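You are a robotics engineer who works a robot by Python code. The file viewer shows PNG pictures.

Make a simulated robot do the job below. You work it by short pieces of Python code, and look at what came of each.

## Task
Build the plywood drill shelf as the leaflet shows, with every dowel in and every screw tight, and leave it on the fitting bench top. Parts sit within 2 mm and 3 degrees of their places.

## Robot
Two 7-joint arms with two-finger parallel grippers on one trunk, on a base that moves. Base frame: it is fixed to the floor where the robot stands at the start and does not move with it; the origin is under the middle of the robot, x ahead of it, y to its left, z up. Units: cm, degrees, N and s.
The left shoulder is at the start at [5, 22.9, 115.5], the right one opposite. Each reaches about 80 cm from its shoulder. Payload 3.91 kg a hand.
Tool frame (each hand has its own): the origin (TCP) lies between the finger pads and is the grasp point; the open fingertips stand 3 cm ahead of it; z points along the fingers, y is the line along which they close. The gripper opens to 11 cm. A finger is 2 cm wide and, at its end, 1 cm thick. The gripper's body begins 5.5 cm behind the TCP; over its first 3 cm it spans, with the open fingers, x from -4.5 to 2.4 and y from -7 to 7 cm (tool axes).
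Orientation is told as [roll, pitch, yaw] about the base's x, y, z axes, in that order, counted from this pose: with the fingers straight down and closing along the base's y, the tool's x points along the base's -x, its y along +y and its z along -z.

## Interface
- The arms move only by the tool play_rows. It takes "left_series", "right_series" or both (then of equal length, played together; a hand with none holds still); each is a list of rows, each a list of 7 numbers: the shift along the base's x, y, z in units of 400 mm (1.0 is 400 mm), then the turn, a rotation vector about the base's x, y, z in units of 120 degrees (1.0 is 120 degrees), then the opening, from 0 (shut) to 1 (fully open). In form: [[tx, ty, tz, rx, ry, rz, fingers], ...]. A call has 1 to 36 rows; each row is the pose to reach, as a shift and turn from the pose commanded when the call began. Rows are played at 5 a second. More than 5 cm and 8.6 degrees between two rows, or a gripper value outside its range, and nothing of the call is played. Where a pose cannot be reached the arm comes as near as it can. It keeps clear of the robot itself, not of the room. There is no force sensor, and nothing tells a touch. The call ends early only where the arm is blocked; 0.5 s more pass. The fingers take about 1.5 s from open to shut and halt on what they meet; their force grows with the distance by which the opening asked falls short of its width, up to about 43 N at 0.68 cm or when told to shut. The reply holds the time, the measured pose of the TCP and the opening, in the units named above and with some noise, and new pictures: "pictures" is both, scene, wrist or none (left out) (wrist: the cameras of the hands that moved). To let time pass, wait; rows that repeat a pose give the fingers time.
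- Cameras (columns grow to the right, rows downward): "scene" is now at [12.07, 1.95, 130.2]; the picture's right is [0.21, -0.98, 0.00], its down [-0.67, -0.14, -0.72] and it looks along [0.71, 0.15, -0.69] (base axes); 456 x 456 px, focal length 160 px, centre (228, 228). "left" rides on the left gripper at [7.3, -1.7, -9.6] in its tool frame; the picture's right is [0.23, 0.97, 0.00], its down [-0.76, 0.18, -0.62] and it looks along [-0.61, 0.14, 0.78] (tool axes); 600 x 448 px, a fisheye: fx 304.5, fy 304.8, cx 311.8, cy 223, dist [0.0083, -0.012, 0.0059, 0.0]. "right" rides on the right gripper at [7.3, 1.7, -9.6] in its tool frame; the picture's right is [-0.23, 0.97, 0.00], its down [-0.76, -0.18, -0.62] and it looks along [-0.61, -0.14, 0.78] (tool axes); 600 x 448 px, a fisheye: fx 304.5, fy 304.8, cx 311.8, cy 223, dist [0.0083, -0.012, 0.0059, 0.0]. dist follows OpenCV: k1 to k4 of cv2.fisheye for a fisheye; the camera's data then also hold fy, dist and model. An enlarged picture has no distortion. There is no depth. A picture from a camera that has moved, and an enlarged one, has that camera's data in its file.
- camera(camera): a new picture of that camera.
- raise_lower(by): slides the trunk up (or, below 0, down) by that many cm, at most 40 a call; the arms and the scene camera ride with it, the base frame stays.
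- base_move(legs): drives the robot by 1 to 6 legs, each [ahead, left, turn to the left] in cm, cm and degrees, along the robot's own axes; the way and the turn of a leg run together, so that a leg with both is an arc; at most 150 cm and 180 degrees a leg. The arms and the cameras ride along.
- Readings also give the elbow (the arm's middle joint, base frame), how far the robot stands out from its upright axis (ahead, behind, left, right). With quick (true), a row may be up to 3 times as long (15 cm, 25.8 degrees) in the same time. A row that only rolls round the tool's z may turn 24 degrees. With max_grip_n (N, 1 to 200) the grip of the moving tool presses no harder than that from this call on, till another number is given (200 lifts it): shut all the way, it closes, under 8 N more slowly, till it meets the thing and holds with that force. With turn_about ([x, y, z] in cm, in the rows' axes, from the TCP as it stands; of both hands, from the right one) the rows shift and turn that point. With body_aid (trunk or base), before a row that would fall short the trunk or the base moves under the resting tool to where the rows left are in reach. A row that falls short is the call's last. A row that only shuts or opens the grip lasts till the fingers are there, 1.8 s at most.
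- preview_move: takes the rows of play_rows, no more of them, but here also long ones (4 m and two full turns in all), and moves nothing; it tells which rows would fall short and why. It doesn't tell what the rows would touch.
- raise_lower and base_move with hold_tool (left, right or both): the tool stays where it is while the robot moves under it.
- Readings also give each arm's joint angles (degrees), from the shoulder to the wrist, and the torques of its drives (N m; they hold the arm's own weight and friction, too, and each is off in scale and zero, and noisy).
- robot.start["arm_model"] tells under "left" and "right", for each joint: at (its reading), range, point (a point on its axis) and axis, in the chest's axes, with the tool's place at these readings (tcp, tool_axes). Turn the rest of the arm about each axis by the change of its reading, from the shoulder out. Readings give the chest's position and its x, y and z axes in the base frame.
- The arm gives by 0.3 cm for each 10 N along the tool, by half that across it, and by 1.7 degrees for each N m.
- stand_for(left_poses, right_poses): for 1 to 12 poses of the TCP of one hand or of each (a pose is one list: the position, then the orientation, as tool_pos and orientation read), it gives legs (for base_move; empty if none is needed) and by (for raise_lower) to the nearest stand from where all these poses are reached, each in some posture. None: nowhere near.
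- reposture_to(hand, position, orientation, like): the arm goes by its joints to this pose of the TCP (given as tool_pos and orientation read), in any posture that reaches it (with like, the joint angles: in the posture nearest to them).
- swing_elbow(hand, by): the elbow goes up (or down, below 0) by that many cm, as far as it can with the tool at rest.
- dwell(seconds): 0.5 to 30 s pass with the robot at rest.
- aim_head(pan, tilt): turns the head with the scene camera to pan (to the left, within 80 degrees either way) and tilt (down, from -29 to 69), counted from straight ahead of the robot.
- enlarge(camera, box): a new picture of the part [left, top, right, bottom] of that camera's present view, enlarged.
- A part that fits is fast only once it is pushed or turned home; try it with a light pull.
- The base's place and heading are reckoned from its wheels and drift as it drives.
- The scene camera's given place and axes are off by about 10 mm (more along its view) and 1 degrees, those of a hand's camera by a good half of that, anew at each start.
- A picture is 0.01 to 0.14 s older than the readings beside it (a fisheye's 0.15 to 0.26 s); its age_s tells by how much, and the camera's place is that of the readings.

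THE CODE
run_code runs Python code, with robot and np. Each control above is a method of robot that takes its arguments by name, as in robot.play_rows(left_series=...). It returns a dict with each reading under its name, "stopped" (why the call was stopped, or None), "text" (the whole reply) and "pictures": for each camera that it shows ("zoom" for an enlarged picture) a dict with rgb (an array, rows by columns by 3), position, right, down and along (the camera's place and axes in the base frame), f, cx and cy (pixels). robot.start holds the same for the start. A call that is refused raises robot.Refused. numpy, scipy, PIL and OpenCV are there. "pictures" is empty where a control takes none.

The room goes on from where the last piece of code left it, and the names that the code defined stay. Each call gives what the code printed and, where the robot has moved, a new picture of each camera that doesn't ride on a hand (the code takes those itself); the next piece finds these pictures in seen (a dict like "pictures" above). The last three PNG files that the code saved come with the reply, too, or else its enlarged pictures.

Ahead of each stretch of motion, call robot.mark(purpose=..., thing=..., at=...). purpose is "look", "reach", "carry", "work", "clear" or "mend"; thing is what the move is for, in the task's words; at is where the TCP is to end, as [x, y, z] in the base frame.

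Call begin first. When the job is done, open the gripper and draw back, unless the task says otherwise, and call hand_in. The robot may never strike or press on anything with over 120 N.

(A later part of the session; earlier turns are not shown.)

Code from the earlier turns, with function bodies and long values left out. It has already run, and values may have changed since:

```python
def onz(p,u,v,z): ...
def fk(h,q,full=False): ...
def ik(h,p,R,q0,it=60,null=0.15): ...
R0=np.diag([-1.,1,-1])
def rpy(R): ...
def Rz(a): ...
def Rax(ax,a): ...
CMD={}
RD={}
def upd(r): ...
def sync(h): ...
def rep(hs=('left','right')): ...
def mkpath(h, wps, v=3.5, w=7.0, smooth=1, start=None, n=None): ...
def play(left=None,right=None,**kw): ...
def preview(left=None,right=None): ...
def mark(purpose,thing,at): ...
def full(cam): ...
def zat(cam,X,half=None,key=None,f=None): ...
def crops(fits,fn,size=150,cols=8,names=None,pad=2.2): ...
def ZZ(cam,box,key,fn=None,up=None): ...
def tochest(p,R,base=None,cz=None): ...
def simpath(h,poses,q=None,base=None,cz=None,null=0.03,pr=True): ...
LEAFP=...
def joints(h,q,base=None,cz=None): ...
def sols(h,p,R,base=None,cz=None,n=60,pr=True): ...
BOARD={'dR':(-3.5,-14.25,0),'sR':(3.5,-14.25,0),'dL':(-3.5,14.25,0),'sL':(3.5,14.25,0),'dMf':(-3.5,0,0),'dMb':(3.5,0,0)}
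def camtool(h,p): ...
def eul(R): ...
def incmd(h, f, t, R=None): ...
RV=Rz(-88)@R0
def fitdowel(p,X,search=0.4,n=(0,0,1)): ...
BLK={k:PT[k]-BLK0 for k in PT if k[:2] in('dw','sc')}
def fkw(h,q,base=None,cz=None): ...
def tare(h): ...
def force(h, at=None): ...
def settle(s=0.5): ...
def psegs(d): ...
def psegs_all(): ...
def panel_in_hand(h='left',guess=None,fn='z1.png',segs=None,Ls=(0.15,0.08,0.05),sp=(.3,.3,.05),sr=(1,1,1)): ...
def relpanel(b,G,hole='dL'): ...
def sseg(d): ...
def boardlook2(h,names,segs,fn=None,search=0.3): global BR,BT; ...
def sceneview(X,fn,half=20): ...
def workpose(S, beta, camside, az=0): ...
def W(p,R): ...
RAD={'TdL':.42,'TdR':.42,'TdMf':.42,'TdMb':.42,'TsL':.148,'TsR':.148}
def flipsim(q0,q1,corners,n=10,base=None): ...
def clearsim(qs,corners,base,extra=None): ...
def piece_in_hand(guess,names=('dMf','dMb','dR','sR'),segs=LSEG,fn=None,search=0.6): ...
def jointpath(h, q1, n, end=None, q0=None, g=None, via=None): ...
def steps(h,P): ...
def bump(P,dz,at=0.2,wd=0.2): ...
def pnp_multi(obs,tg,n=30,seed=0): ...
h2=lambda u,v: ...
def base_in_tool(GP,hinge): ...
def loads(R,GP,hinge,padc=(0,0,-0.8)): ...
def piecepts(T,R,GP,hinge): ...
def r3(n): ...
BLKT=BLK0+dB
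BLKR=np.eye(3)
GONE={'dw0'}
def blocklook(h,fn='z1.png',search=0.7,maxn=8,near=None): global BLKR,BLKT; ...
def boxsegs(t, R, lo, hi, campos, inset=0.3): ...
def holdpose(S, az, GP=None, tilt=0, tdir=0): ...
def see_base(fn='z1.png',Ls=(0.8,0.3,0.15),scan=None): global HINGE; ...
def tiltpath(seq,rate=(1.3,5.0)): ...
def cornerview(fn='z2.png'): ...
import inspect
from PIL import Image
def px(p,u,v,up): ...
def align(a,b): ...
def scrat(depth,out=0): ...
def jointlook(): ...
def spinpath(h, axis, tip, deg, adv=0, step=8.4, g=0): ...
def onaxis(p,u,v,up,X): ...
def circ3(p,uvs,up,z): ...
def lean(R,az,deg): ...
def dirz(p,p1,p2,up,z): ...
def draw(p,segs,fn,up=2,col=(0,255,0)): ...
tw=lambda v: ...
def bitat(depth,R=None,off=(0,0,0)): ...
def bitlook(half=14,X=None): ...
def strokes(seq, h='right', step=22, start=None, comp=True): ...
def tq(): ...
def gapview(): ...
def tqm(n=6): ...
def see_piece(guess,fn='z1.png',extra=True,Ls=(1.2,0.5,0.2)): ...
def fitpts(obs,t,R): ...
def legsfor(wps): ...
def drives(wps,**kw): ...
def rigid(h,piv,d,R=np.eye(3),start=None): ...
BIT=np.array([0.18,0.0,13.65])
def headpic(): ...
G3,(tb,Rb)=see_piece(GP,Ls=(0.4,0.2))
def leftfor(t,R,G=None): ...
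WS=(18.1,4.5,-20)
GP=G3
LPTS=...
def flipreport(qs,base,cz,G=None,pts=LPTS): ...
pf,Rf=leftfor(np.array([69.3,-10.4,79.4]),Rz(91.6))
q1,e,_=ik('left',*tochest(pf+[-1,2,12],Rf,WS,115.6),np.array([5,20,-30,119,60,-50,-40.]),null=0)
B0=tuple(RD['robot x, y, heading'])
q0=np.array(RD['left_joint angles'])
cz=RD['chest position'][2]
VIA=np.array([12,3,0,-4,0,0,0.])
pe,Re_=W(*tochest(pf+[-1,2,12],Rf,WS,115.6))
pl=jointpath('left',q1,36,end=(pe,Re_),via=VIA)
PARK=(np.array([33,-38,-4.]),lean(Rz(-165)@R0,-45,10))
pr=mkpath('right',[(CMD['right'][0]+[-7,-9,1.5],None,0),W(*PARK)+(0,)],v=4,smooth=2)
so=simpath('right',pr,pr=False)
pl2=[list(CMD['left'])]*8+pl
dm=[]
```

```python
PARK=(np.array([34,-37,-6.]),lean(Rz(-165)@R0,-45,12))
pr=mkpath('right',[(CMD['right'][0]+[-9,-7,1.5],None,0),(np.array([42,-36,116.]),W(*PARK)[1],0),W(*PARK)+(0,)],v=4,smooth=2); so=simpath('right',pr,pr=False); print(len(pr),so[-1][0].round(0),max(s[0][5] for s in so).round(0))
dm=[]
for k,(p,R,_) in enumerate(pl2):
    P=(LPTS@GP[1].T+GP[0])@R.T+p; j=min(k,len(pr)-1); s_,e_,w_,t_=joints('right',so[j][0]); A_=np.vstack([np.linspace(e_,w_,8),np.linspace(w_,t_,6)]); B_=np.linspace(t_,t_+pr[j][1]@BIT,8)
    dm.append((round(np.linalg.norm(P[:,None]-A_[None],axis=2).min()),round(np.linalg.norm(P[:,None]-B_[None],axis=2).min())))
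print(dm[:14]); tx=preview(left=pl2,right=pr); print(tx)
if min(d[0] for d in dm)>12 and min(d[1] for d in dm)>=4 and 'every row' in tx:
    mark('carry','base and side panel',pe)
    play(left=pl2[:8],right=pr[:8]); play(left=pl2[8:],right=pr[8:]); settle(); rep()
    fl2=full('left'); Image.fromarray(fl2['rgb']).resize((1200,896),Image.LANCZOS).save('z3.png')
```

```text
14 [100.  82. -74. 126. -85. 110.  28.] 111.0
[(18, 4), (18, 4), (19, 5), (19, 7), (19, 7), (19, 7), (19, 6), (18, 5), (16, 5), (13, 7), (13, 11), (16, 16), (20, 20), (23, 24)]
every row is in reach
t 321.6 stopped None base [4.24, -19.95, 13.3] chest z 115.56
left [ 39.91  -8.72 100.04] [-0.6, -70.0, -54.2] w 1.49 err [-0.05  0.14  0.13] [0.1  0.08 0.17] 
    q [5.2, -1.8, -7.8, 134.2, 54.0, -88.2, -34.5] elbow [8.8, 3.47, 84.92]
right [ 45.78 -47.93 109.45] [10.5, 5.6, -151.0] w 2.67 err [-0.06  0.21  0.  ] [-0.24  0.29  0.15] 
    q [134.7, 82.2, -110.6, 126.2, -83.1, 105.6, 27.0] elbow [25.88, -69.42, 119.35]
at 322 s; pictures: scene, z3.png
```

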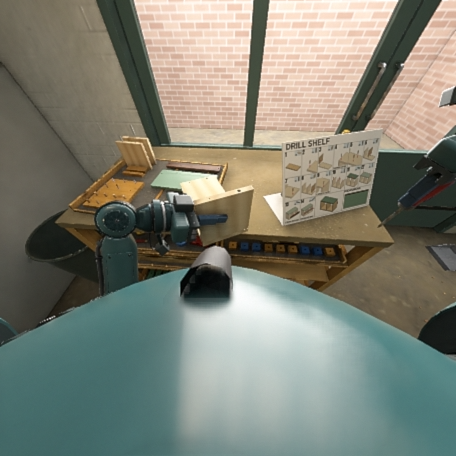

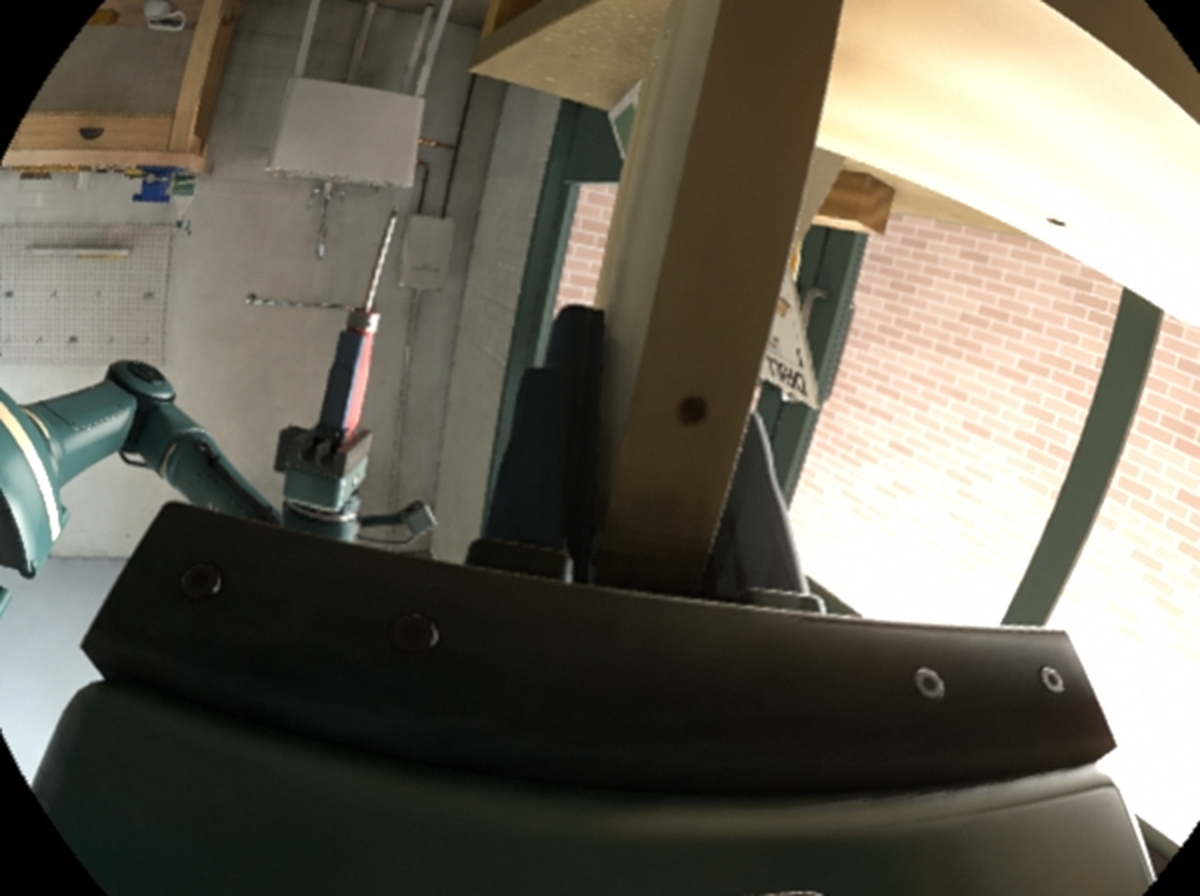

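```python
Tl,Rl=tochest(*CMD['left'][:2]); PPc=(LPTS@GP[1].T+GP[0])@Rl.T+Tl
WS=(18.6,4.5,-20)
legs,tr=legsfor([WS]); dl=[np.linalg.norm((PPc@Rz(h).T+[x,y,115.5])[:,None]-LEAFP[None],axis=2).min() for x,y,h in tr]; print(legs,np.round(dl,0))
if min(dl)>5:
    mark('carry','base and side panel',pf)
    r=drives([WS]); print(r['stopped']); settle(); rep()
    fs_=full('scene'); Image.fromarray(fs_['rgb']).resize((1140,1140),Image.LANCZOS).save('z1.png')
    s=ZZ('scene',[120,130,300,290],'s2','z2.png',2.4)
```

```text
[[13.090181453678307, 25.606225015661344, -33.3]] [19. 19. 19. 18. 18. 17. 17. 16. 16. 15. 15. 15. 14. 14. 13. 13. 12. 12. 11. 11.]
None
t 324.8 stopped None base [18.49, 4.44, -20.5] chest z 115.66
left [54.34 -6.22 99.85] [-0.6, -69.9, -88.0] w 1.49 err [ 0.04 -0.01 -0.13] [ 0.1  -0.03  0.09] 
    q [5.2, -1.8, -7.9, 134.2, 53.9, -88.1, -34.6] elbow [35.02, 21.14, 84.82]
right [ 37.38 -42.04 109.48] [10.4, 5.7, 175.3] w 2.66 err [-0.11 -0.03  0.02] [0. 0. 0.] 
    q [134.7, 82.2, -110.6, 126.2, -83.1, 105.6, 27.0] elbow [9.1, -49.09, 119.48]
at 325 s; pictures: scene, z1.png, z2.png
```

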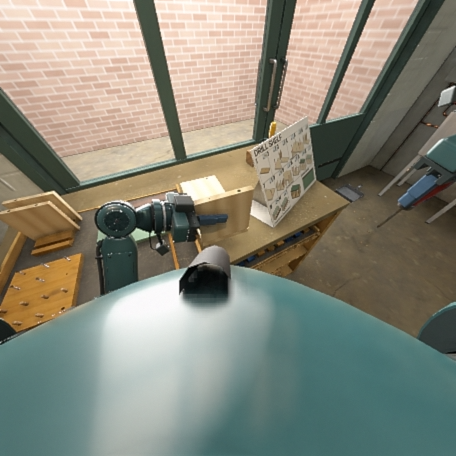

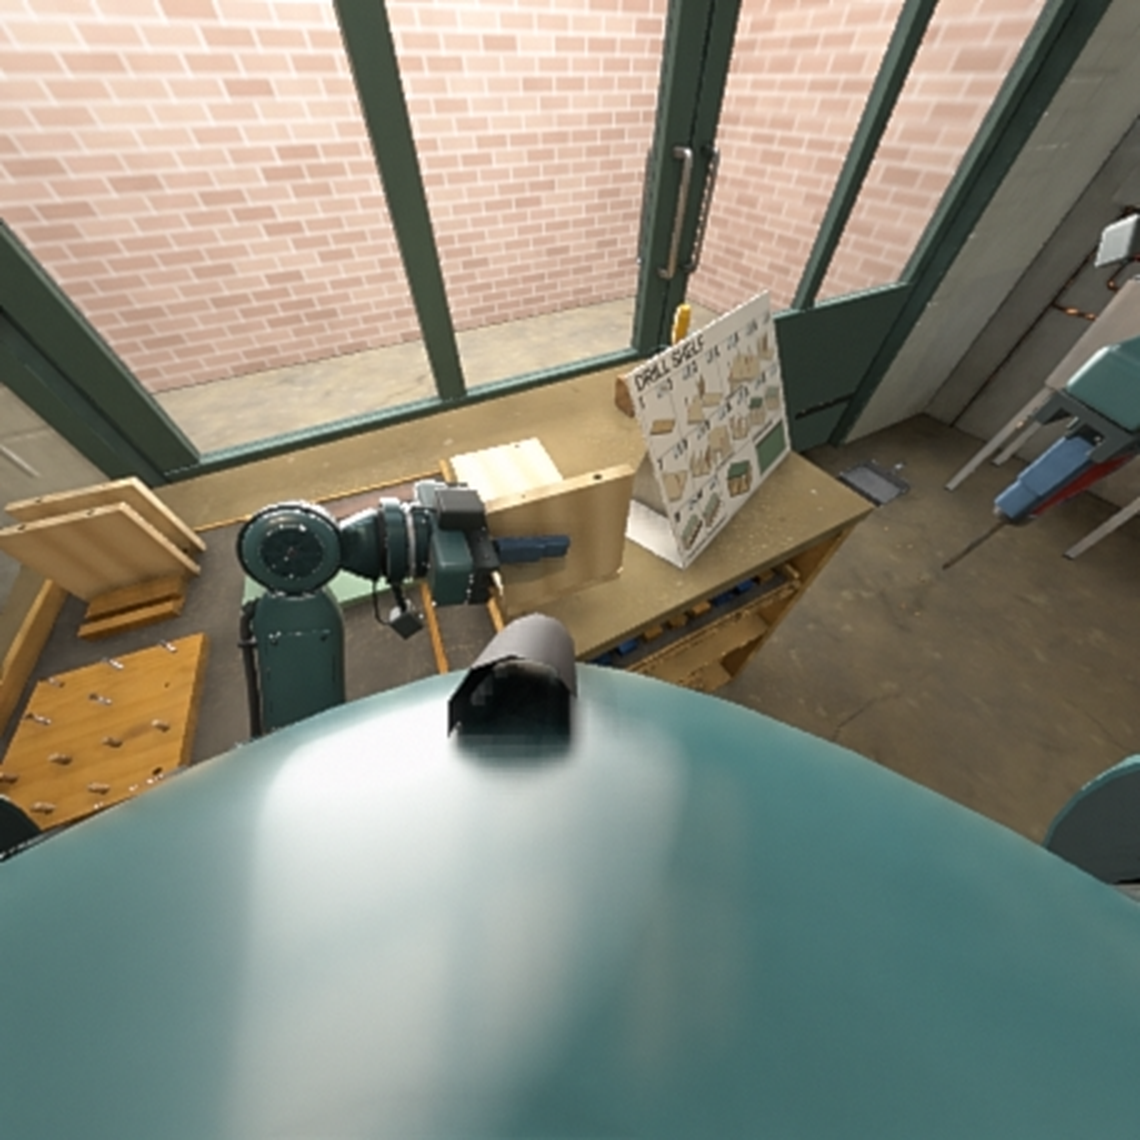

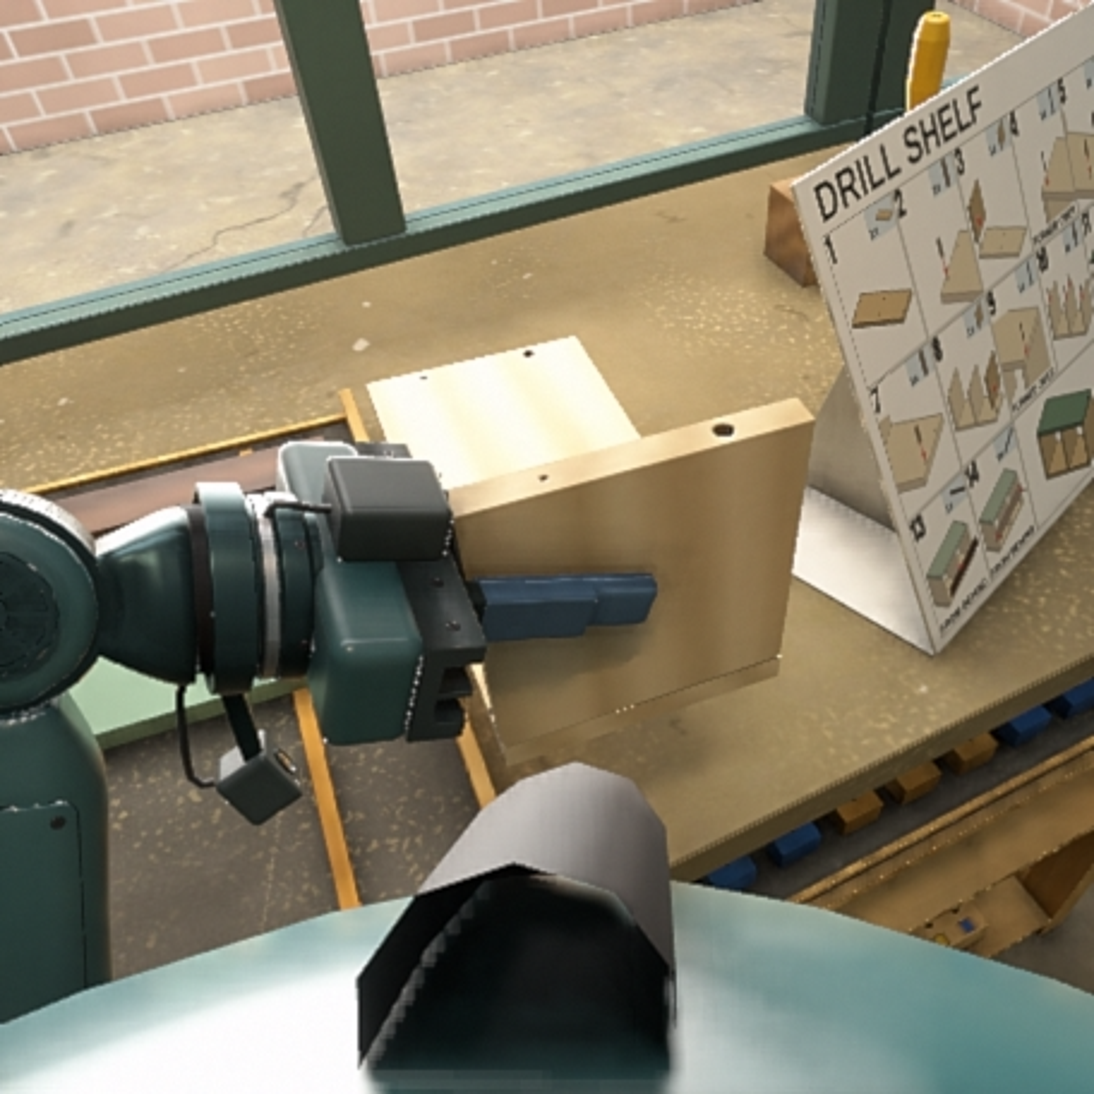

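```python
fl_=full('left'); Tl,Rl=camtool('left',fl_); t,R=Tl+Rl@GP[0],Rl@GP[1]
obs=[(s,424,378,2.4,(3.5,-14.25,0)),(s,528,353,2.4,(-3.5,-14.25,0)),(s,723,430,2.4,(-3.5,14.25,14)),(s,543,477,2.4,(3.5,14.25,14)),(s,575,337,2.4,(-7,-15,0)),(s,367,384,2.4,(7,-15,0)),(s,813,420,2.4,(-7,15,14)),(s,778,675,2.4,(-7,15,-1.5)),(fl_,1056,221,2,(-3.5,0,0)),(fl_,692,409,2,(7,14.25,7))]
t,R=fitpts(obs,t,R); print(t,eul(R),eul(Rl@GP[1])); 
print('edge',[onz(*px(s,u,v,2.4),77.9).round(2) for u,v in((675,857),(1090,655))],'leaf',onz(*px(s,933,653,2.4),78.2))
print('rim',[onz(*px(s,u,v,2.4),81.5).round(2) for u,v in((348,391),(364,440),(468,728),(495,795))])
GU=(Rl.T@(t-Tl),Rl.T@R)
```

```text
res [-0.02  0.05  0.06  0.05  0.01  0.03 -0.03  0.1   0.05 -0.09 -0.04  0.08  0.16 -0.03  0.09  0.08  0.15  0.12  0.14  0.11]
[68.569 -8.627 91.133] [ 0.636  0.067 91.403] [-0.143 -0.163 91.24 ]
edge [array([52.07, -9.89, 77.9 ]), array([ 55.79, -40.93,  77.9 ])] leaf [ 59.513 -31.16   78.2  ]
rim [array([97.19, -0.13, 81.5 ]), array([90.69, -0.2 , 81.5 ]), array([62.36, -1.02, 81.5 ]), array([57.46, -1.31, 81.5 ])]
at 325 s; pictures: none, as the robot has not moved
```

```python
tc,Rc=incmd('left',fl_,t,R); GC=(CMD['left'][1].T@(tc-CMD['left'][0]),CMD['left'][1].T@Rc)
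BT=np.array([69.3,-11.0,79.4]); BR=Rz(91.7)
pf,Rf=leftfor(BT,BR,GC)
pl=mkpath('left',[(pf+[0,0,2.0],Rf,0),(pf+[0,0,-0.1],Rf,0,0.7)],v=2.4); so=simpath('left',pl[::3]+pl[-1:]); print(preview(left=pl))
tare('left'); mark('carry','base and side panel',pf)
play(left=pl); settle(); rep(('left',)); print(force('left'))
s=ZZ('scene',[150,170,270,290],'s2','z2.png',2.4)
```

```text
left [54.4 -6.5 98.9] [  8.  16. -18. 133.  59. -71. -26.] e 0.00 0.0 elbow [40. 30. 86.]
left [54.7 -8.  92.6] [  5.  23. -26. 125.  60. -55. -32.] e 0.00 0.0 elbow [39. 33. 87.]
left [54.9 -8.6 88.9] [  6.  26. -32. 120.  61. -46. -36.] e 0.00 0.0 elbow [40. 35. 88.]
left [54.9 -8.6 87.9] [  8.  29. -36. 118.  62. -41. -35.] e 0.00 0.0 elbow [41. 36. 89.]
every row is in reach
t 327.4 stopped None base [18.51, 4.45, -20.5] chest z 115.62
left [54.75 -8.65 88.11] [2.5, -70.2, -90.6] w 1.49 err [-0.14 -0.02  0.19] [-0.31 -0.27  0.04] 
    q [-5.8, -1.4, -10.9, 118.7, 54.7, -70.9, -56.2] elbow [29.61, 23.45, 84.63]
[-4.278  4.321 -6.647]
at 327 s; pictures: scene, z2.png
```

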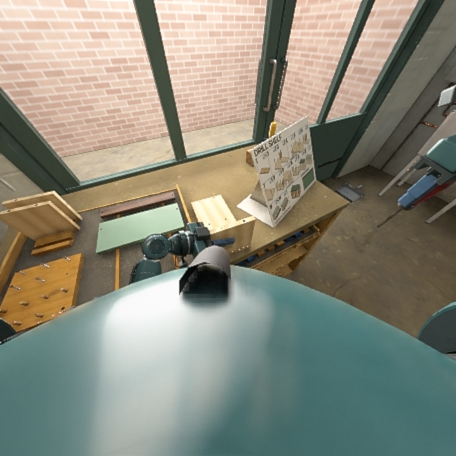

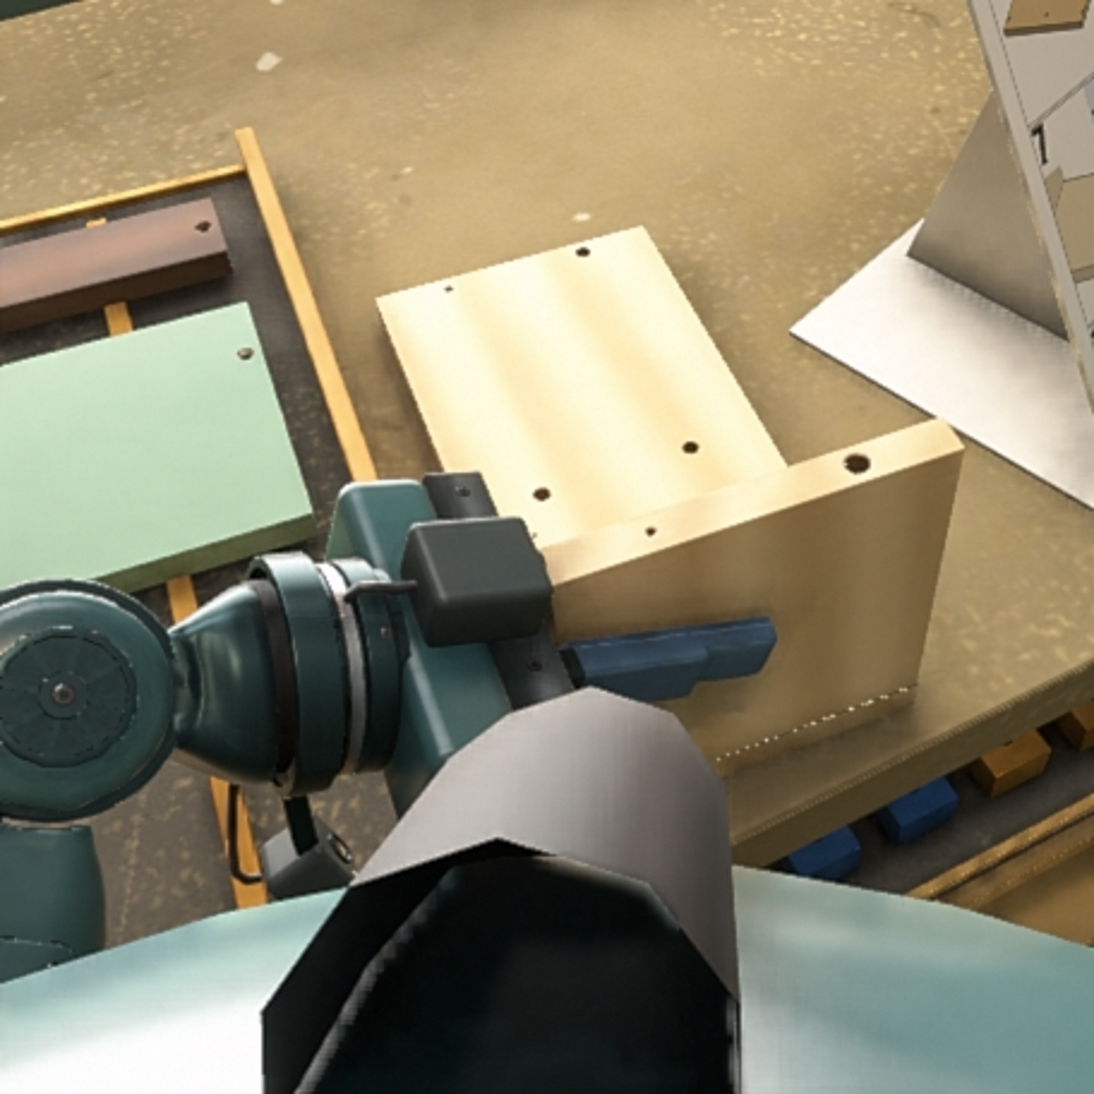

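```python
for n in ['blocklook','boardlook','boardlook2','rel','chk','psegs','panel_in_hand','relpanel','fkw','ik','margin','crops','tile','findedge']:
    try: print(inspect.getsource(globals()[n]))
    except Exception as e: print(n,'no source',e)
print({k:np.round(v,2).tolist() for k,v in BLK.items()}); print(BLKT,eul(BLKR),GONE,RAD,{k:tuple(np.round(v,2)) for k,v in BOARD.items()}); print(rpy(RV))
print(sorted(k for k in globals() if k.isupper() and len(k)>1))
```

```text
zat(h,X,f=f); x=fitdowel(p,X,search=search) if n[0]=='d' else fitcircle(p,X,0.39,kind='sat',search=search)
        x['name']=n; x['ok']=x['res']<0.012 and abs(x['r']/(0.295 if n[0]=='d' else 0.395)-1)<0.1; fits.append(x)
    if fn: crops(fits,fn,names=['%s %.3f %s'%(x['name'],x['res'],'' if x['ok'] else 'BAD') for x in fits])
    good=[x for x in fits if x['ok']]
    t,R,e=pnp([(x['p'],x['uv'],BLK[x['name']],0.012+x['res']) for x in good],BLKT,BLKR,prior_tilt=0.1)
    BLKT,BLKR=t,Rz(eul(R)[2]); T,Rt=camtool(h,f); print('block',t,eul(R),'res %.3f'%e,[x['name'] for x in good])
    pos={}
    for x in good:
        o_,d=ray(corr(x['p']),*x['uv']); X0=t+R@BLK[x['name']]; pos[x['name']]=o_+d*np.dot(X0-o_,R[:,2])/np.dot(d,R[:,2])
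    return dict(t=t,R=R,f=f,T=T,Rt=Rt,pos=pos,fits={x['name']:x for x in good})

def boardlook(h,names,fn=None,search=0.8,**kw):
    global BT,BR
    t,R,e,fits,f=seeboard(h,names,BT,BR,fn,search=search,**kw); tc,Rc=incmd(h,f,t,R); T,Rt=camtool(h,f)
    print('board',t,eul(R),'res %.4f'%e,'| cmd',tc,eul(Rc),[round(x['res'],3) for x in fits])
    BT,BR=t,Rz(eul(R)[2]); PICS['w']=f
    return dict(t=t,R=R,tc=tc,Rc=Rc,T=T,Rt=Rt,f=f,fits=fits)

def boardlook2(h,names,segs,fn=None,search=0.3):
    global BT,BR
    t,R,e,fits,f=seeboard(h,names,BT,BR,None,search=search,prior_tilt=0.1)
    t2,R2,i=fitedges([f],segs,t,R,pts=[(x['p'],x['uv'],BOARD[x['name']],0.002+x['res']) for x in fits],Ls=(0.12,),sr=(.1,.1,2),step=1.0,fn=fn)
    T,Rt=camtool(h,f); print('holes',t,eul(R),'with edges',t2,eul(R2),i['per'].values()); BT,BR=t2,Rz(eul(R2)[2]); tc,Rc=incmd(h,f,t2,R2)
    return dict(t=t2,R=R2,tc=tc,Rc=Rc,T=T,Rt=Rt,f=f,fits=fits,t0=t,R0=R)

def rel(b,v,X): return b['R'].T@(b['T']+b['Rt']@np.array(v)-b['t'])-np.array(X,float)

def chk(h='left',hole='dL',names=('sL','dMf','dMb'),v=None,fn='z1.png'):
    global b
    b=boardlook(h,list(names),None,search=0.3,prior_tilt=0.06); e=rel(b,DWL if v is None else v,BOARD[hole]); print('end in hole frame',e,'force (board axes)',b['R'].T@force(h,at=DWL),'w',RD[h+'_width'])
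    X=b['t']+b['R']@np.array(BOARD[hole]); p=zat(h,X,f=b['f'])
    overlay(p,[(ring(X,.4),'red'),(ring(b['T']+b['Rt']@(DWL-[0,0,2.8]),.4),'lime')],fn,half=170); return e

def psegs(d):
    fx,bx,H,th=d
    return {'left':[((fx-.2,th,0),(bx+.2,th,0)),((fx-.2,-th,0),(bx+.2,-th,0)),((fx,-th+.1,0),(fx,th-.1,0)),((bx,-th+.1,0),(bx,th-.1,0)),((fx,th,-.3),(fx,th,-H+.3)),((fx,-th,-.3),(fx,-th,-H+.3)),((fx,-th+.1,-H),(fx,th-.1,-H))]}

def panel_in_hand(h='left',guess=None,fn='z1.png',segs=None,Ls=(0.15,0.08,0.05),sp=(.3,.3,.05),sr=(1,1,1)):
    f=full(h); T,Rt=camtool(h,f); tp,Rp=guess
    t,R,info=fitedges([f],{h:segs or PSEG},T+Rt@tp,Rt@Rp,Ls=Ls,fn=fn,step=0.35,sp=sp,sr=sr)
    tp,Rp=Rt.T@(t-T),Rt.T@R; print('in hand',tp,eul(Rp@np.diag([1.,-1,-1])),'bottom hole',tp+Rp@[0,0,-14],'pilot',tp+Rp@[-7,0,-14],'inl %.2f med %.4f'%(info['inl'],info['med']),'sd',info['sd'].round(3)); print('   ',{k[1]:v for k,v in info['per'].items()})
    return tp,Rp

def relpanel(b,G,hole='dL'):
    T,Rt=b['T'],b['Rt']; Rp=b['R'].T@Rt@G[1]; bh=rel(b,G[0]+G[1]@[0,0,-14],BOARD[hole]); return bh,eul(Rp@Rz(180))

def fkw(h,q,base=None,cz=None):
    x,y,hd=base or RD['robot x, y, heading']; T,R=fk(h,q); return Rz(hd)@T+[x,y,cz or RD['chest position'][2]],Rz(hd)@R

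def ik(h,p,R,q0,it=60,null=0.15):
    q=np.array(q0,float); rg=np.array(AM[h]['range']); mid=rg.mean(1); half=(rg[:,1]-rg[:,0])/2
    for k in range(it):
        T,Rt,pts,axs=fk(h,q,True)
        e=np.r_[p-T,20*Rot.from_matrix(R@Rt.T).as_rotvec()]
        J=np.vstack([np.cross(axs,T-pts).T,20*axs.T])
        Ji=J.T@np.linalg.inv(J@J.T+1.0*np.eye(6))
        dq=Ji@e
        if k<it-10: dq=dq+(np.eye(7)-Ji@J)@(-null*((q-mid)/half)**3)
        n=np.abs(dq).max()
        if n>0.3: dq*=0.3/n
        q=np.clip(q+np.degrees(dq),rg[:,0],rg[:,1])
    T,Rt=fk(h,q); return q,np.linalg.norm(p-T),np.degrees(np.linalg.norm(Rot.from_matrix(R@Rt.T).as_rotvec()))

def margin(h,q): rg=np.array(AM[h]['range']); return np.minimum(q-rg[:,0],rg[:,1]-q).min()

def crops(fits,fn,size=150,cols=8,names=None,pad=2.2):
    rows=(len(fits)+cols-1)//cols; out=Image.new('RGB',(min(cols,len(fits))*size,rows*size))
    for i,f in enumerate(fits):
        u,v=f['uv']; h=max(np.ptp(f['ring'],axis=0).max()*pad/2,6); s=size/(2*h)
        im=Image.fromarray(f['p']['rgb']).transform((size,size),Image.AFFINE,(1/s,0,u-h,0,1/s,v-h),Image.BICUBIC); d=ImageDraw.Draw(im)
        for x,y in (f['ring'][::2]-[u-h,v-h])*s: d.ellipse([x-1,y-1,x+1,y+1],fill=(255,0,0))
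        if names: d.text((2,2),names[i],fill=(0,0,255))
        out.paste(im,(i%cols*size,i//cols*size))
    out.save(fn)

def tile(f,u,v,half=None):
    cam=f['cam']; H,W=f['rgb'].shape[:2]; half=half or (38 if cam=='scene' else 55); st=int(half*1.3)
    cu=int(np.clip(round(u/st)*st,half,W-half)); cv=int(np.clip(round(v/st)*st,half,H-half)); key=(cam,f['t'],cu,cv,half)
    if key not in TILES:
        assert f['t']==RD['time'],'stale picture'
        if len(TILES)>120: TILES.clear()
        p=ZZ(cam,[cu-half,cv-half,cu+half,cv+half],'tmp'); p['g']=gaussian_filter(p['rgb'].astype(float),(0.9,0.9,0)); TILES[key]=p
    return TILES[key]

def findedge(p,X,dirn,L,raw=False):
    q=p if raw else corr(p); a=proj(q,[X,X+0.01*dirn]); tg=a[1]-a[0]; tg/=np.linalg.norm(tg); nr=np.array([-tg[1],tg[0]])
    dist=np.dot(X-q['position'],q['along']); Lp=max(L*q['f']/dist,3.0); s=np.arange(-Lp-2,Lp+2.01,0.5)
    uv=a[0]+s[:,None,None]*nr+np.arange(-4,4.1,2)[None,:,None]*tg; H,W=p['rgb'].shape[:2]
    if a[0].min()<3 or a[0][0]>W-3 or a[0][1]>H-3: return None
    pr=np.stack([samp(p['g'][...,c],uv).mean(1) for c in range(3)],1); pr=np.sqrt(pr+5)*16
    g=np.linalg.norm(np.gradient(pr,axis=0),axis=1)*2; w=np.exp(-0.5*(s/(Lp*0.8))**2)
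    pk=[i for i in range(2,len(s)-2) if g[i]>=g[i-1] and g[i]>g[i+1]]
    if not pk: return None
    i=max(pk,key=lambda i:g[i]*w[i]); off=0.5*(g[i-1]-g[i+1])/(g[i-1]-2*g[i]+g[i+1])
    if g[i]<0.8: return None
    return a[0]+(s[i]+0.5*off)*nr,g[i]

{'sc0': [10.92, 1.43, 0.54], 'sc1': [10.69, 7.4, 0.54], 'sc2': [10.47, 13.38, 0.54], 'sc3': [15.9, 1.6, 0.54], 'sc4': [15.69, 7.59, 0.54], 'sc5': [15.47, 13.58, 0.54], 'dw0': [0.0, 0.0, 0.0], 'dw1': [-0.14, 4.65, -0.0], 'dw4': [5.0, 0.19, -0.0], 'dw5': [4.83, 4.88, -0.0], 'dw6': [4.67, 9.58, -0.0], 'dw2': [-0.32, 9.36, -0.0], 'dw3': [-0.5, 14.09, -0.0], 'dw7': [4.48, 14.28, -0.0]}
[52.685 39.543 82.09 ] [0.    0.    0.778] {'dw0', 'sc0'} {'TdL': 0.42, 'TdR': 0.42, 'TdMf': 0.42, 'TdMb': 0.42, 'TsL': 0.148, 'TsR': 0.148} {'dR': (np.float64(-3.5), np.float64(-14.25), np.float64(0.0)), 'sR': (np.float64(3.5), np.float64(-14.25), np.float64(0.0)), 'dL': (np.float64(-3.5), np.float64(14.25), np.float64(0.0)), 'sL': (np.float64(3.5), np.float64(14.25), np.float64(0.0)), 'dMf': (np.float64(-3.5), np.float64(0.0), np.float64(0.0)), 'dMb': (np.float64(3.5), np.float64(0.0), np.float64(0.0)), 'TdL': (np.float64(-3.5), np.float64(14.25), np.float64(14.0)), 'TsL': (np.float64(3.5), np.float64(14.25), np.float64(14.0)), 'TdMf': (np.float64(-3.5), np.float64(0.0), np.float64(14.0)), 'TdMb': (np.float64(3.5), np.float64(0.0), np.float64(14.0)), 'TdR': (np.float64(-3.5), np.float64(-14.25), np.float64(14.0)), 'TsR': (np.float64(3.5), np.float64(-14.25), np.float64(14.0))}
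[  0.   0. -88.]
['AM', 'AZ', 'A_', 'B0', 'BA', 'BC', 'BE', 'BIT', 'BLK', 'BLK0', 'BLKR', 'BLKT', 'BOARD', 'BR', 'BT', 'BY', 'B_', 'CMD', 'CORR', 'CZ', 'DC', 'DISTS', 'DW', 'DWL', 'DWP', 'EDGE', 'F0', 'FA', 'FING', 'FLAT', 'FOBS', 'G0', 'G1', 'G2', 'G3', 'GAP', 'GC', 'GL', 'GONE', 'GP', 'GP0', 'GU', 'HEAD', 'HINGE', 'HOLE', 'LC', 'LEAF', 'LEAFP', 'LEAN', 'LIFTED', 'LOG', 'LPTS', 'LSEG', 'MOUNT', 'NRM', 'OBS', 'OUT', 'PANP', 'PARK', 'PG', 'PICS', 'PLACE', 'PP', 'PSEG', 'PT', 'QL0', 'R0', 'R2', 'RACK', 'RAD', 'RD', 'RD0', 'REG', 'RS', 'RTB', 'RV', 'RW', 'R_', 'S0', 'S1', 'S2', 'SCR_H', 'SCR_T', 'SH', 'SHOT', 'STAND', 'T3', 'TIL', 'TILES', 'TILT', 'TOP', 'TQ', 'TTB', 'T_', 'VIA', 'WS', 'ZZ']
at 327 s; pictures: none, as the robot has not moved
```

```python
p0,Rc,_=CMD['left']
pw=p0-Rc[:,2]*9.5+[0,0,2.5]
pl=mkpath('left',[(p0+[0,0,0.15],None,0.2),(None,None,0.3),(pw,Rc,0.3)],v=2.6); so=simpath('left',pl[-1:],q=RD['left_joint angles'])
X=BLKT+BLKR@BLK['dw4']+[0.3,-0.6,0]; hv=X+[0,0,8.5]
qh,e,_=ik('left',*tochest(hv,RV),np.array([71,72,-80,114,82,-85,-56.]),null=0); print(qh.round(0),e)
qa,_,_=ik('left',*tochest(pw,Rc),np.array(RD['left_joint angles']),null=0)
for s_ in np.linspace(0,1,9):
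    q=qa+(qh-qa)*s_; T,R=fkw('left',q); print(q.round(0),T.round(1),(T+R@[0,0,3]).round(1),(T+R@[9,0,-9.6]).round(1),joints('left',q)[1].round(0))
```

```text
left [54.6  0.3 93.7] [ -8.  22.  -5. 133.  72. -67. -43.] e 0.00 0.0 elbow [33. 35. 87.]
[ 65. 110. -84. 126.  86. -71. -51.] 2.4868995751603507e-14
[ -8.   7.   2. 133.  67. -81. -49.] [54.6  0.3 93.7] [54.7 -2.5 92.7] [54.3 12.4 88.5] [30. 28. 85.]
[  1.  20.  -9. 132.  69. -80. -49.] [53.6 -1.1 94.3] [53.3 -3.8 92.9] [56.5 11.2 90.8] [37. 33. 86.]
[ 10.  33. -20. 131.  72. -79. -49.] [53.2 -0.3 93.1] [52.8 -2.7 91.3] [58.3 11.8 92.2] [43. 37. 90.]
[ 19.  46. -30. 130.  74. -78. -50.] [54.1  2.7 91. ] [53.6  0.8 88.7] [60.2 14.2 92.9] [47. 41. 95.]
[ 29.  58. -41. 129.  77. -76. -50.] [56.2  8.  89.1] [55.8  6.6 86.5] [62.2 18.8 93.7] [ 49.  45. 101.]
[ 38.  71. -52. 128.  79. -75. -50.] [58.6 15.  88.3] [58.4 14.2 85.4] [63.7 25.1 95. ] [ 49.  48. 107.]
[ 47.  84. -63. 128.  82. -74. -50.] [60.3 23.2 88.6] [60.3 22.8 85.6] [64.  32.7 97. ] [ 46.  51. 113.]
[ 56.  97. -73. 127.  84. -72. -50.] [60.3 31.6 89.7] [60.3 31.5 86.7] [62.1 40.8 99. ] [ 41.  54. 117.]
[ 65. 110. -84. 126.  86. -71. -51.] [58.  39.2 90.6] [58.  39.2 87.6] [ 57.7  48.2 100.2] [ 34.  55. 119.]
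at 327 s; pictures: none, as the robot has not moved
```

```python
_=sols('left',hv,RV,n=50)
print(); _=sols('left',BLKT+BLKR@BLK['dw3']+[0,0,1.8],RV,n=40)
pl=mkpath('left',[(p0+[0,0,0.15],None,0.2),(None,None,0.3),(pw,Rc,0.3,2.6),(hv+[0,-12,5],Rax([1,0,0],-20)@RV,0.25),(hv,RV,0.22)],v=4,smooth=2)
print(len(pl),preview(left=pl)); _=simpath('left',pl[::2])
```

```text
[-66.  66.  60. 126.  78. -90. -53.] margin 0 elbow [ 32.  55. 110.] leaf 64
[ -46.   59.   49.  126.   72. -101.  -56.] margin 14 elbow [ 32.  53. 105.] leaf 64
[ -28.   49.   42.  126.   63. -115.  -62.] margin 0 elbow [32. 50. 98.] leaf 64
[ -1. 128. -43. 126. 107. -36. -56.] margin 18 elbow [ 42.  47. 134.] leaf 64
[ 66. 110. -85. 126.  86. -71. -51.] margin 18 elbow [ 34.  55. 119.] leaf 64
[ 82. 110. -97. 126.  84. -77. -51.] margin 18 elbow [ 33.  55. 117.] leaf 64
[ 128.  118. -128.  126.   74.  -97.  -55.] margin 18 elbow [ 32.  54. 106.] leaf 64
[ 136.   14.  132.  126. -117.  -27. -172.] margin 0 elbow [ 55.  25. 136.] leaf 60
[ -62.   65.   58.  126. -103.   91.  126.] margin 4 elbow [ 32.  55. 109.] leaf 64
[ -36.   54.   45.  126. -112.  108.  121.] margin 7 elbow [ 32.  52. 101.] leaf 64
[ -7. 132. -42. 126. -67.  30. 120.] margin 15 elbow [ 43.  45. 135.] leaf 64
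[ 11. 121. -48. 126. -80.  45. 128.] margin 18 elbow [ 39.  50. 130.] leaf 64
[ 54. -10.  75. 126. 117. 115.   8.] margin 0 elbow [53. 12. 98.] leaf 40
[ 76. -13.  93. 126. 104.  93.  -1.] margin 10 elbow [ 57.   9. 108.] leaf 36
[101.  -8. 111. 126.  92.  68.  -4.] margin 15 elbow [ 59.  11. 121.] leaf 41
[ 147.  128. -136.  126. -114.  110.  120.] margin 5 elbow [ 32.  51. 100.] leaf 64
[153.  31. 138. 126.  -8.  14.  70.] margin 9 elbow [ 49.  35. 138.] leaf 64

[-66.  45.  60. 110.  70. -85. -87.] margin 0 elbow [ 22.  52. 106.] leaf 64
[ -56.  140.  -60.  110. -107.  -33.  159.] margin 7 elbow [ 57.  37. 128.] leaf 63
[-48.  38.  60. 110.  59. -99. -93.] margin 16 elbow [23. 49. 99.] leaf 64
[ -41.  134.  -60.  110. -126.  -22.  172.] margin 0 elbow [ 53.  41. 130.] leaf 64
[ -27.   28.   63.  110.   41. -115. -107.] margin 0 elbow [26. 43. 92.] leaf 64
[ -15.  126.  -67.  110.  164.  -15. -129.] margin 0 elbow [ 45.  47. 131.] leaf 64
[  -4.  123.  -71.  110.  138.  -18. -107.] margin 24 elbow [ 42.  49. 131.] leaf 64
[  8. 121. -76. 110. 123. -23. -95.] margin 26 elbow [ 39.  50. 130.] leaf 64
[  50.   13.   97.  110.  -53. -105.  172.] margin 0 elbow [55. 25. 96.] leaf 51
[  83.  125. -112.  110.   84.  -63.  -82.] margin 22 elbow [ 25.  55. 117.] leaf 64
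[ 127.   41.  121.  110. -110.  -31.  161.] margin 11 elbow [ 56.  38. 128.] leaf 64
[ -66.   45.   60.  110. -110.   85.   93.] margin 0 elbow [ 22.  52. 106.] leaf 64
[-43. 135. -60. 110.  57.  23. -11.] margin 12 elbow [ 53.  41. 130.] leaf 64
[ -32.   30.   62.  110. -134.  111.   77.] margin 4 elbow [25. 45. 93.] leaf 64
[ 49.  13.  97. 110. 127. 106.  -7.] margin 9 elbow [55. 25. 96.] leaf 52
[  64.  121. -104.  110.  -89.   51.   99.] margin 26 elbow [ 28.  55. 122.] leaf 64
[ 71.  17. 107. 110. 111.  86. -18.] margin 29 elbow [ 61.  25. 105.] leaf 50
[  86.  126. -113.  110.  -97.   65.   98.] margin 21 elbow [ 25.  55. 116.] leaf 64
[  99.  129. -117.  110. -103.   74.   97.] margin 18 elbow [ 23.  54. 112.] leaf 64
[114.  35. 120. 110.  82.  43. -24.] margin 27 elbow [ 59.  34. 125.] leaf 61
[156.  52. 116. 110.  11.  15.  28.] margin 14 elbow [ 48.  45. 131.] leaf 64
19 every row is in reach
left [54.9 -8.6 88. ] [ -2.  13. -21. 118.  59. -58. -47.] e 0.00 0.0 elbow [34. 30. 85.]
left [54.9 -8.1 88.4] [  1.  21. -26. 120.  62. -52. -42.] e 0.00 0.0 elbow [37. 33. 86.]
left [54.8 -4.5 90.7] [  1.  31. -25. 126.  67. -49. -37.] e 0.00 0.0 elbow [39. 38. 89.]
left [54.7 -0.  93.1] [ -1.  43. -20. 132.  75. -46. -35.] e 0.00 0.0 elbow [40. 43. 92.]
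left [55.4  6.6 94.1] [ -6.  59. -10. 137.  84. -49. -32.] e 0.00 0.0 elbow [41. 49. 99.]
left [56.3 13.9 94.6] [-22.  70.  13. 137.  93. -58. -33.] e 0.00 0.0 elbow [ 39.  52. 105.]
left [57.2 21.2 95.2] [-29.  65.  31. 135.  93. -80. -36.] e 0.00 0.0 elbow [ 37.  52. 104.]
left [57.9 28.5 94.8] [-33.  63.  41. 132.  89. -95. -42.] e 0.00 0.0 elbow [ 36.  53. 104.]
left [58.  35.6 92.1] [ -39.   59.   46.  128.   77. -102.  -52.] e 0.00 0.0 elbow [ 33.  53. 103.]
left [58.  39.2 90.6] [ -42.   57.   47.  126.   70. -104.  -57.] e 0.00 0.0 elbow [ 32.  53. 103.]
at 327 s; pictures: scene
```

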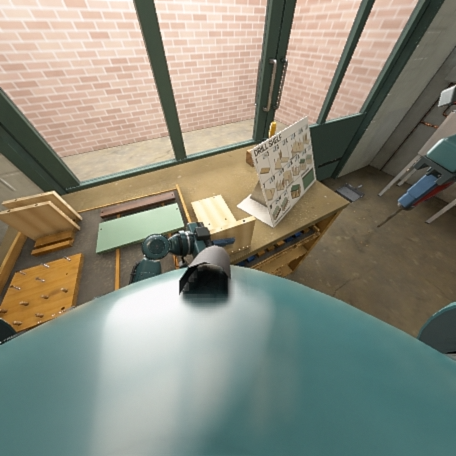

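```python
mark('reach','dowel',X+[0,0,1.8])
play(left=pl); settle(); rep(('left',))
BLKT=BLKT+[0.3,-0.6,0]
bl=blocklook('left',search=1.0)
Image.fromarray(bl['f']['rgb']).resize((1200,896),Image.LANCZOS).save('z2.png')
print({k:(bl['Rt'].T@(v-bl['T'])).round(2) for k,v in bl['pos'].items()})
```

```text
t 332.8 stopped None base [18.51, 4.45, -20.5] chest z 115.82
left [58.   38.98 90.45] [0.2, 0.0, -88.3] w 2.49 err [ 0.01 -0.22 -0.14] [ 0.01 -0.2  -0.3 ] 
    q [-42.3, 57.5, 46.3, 126.1, 70.1, -102.8, -56.9] elbow [31.56, 52.84, 103.24]
block [54.077 38.476 82.217] [-0.    -0.    -0.697] res 0.000 ['dw1', 'dw4']
{'dw1': array([ 4.24, -3.94,  8.24]), 'dw4': array([-0.43,  1.02,  8.26])}
at 333 s; pictures: scene, z1.png, z2.png
```

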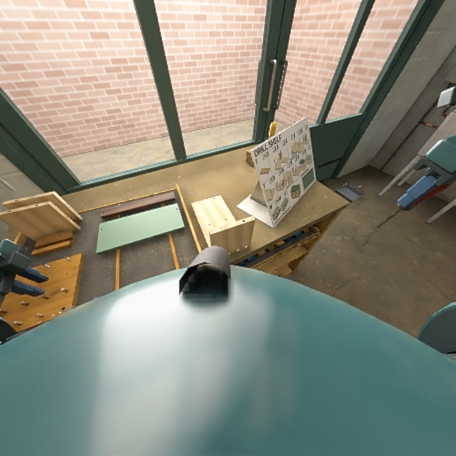

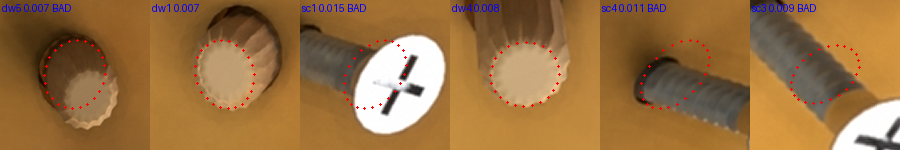

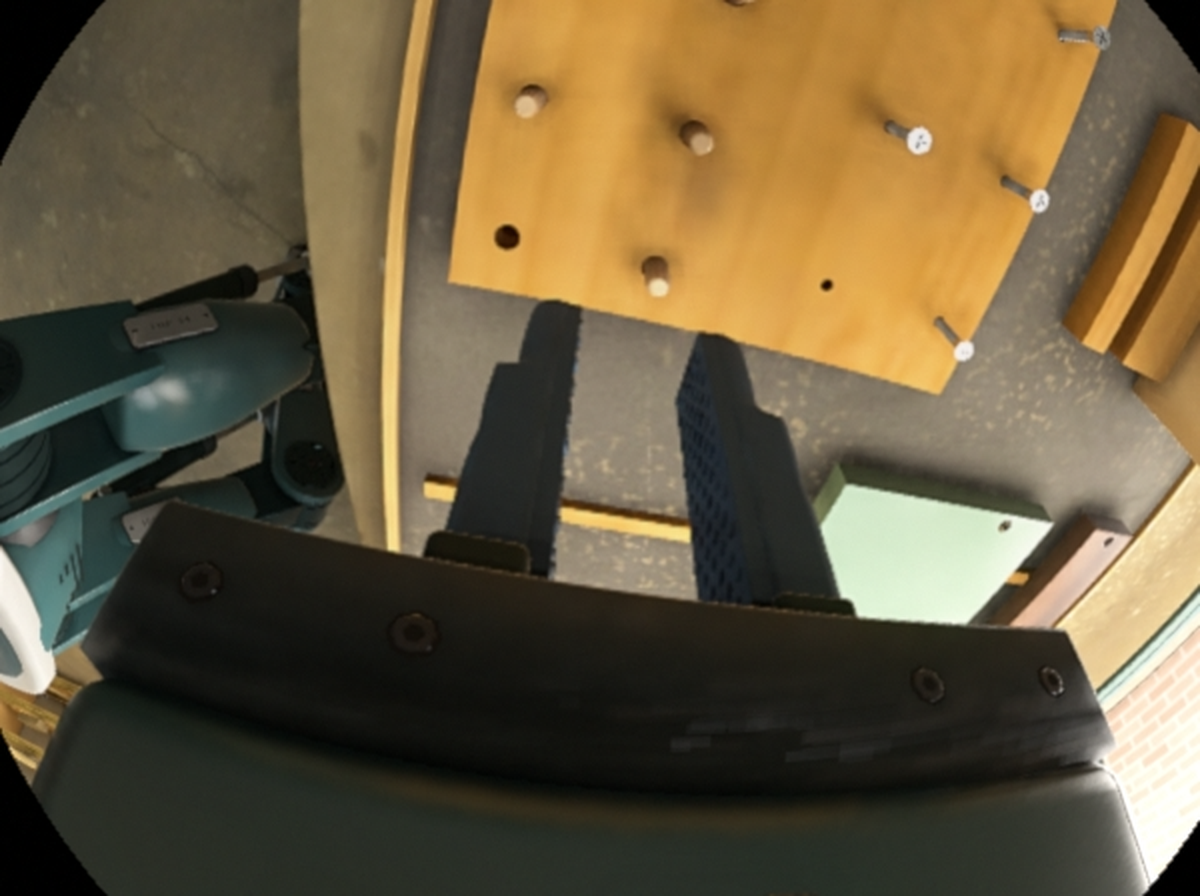

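```python
bl=blocklook('left',search=0.3); bl=blocklook('left',search=0.15)
print({k:(bl['Rt'].T@(v-bl['T'])).round(2) for k,v in bl['pos'].items()})
```

```text
block [54.075 38.458 82.211] [-0.024 -0.011 -0.784] res 0.054 ['dw1', 'dw5', 'sc1', 'dw4', 'sc4', 'sc5', 'sc3']
block [54.075 38.46  82.208] [-0.023 -0.011 -0.797] res 0.055 ['dw1', 'dw5', 'sc1', 'dw4', 'sc4', 'sc5', 'sc3']
{'dw1': array([ 4.24, -3.92,  8.25]), 'dw5': array([4.25, 1.07, 8.27]), 'sc1': array([6.5 , 7.02, 7.74]), 'dw4': array([-0.43,  1.02,  8.26]), 'sc4': array([ 6.46, 12.01,  7.76]), 'sc5': array([12.58, 11.94,  7.76]), 'sc3': array([ 0.49, 11.97,  7.75])}
at 333 s; pictures: z1.png
```

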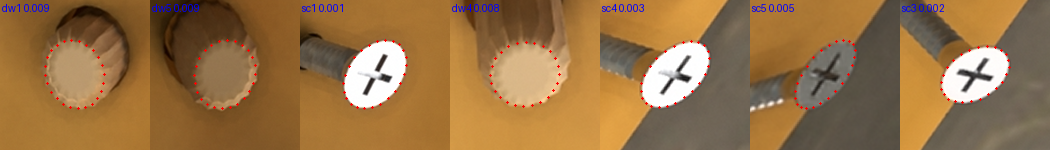

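```python
def grabdowel(name,bl):
    top=incmd('left',bl['f'],bl['pos'][name]); pg=top+[0,0,1.8]
    mark('reach','dowel',pg)
    play(left=mkpath('left',[(pg+[0,0,1.6],RV,0.19,2.2),(pg,RV,0.16,0.9)])); settle()
    f=full('left'); T,Rt=camtool('left',f); X=T+Rt@[0,0,1.8]; ft=fitdowel(zat('left',X,f=f),X,search=0.3); print('top before closing',(Rt.T@(ft['X']-T)).round(2),'r %.3f res %.3f'%(ft['r'],ft['res']),'z moved %.2f'%(bl['T'][2]-T[2]),'z top %.2f'%((Rt.T@(bl['pos'][name]-T))[2]))
    return pg,(Rt.T@(bl['pos'][name]-T))[2],ft
pg,zt,ft=grabdowel('dw4',bl); crops([ft],'z1.png',size=400,pad=4)
# the piece, from the scene camera
s=ZZ('scene',[170,170,290,290],'s2','z2.png',2.4)
```

```text
top before closing [-0.11 -0.    1.8 ] r 0.285 res 0.008 z moved 6.52 z top 1.74
at 335 s; pictures: scene, z1.png, z2.png
```

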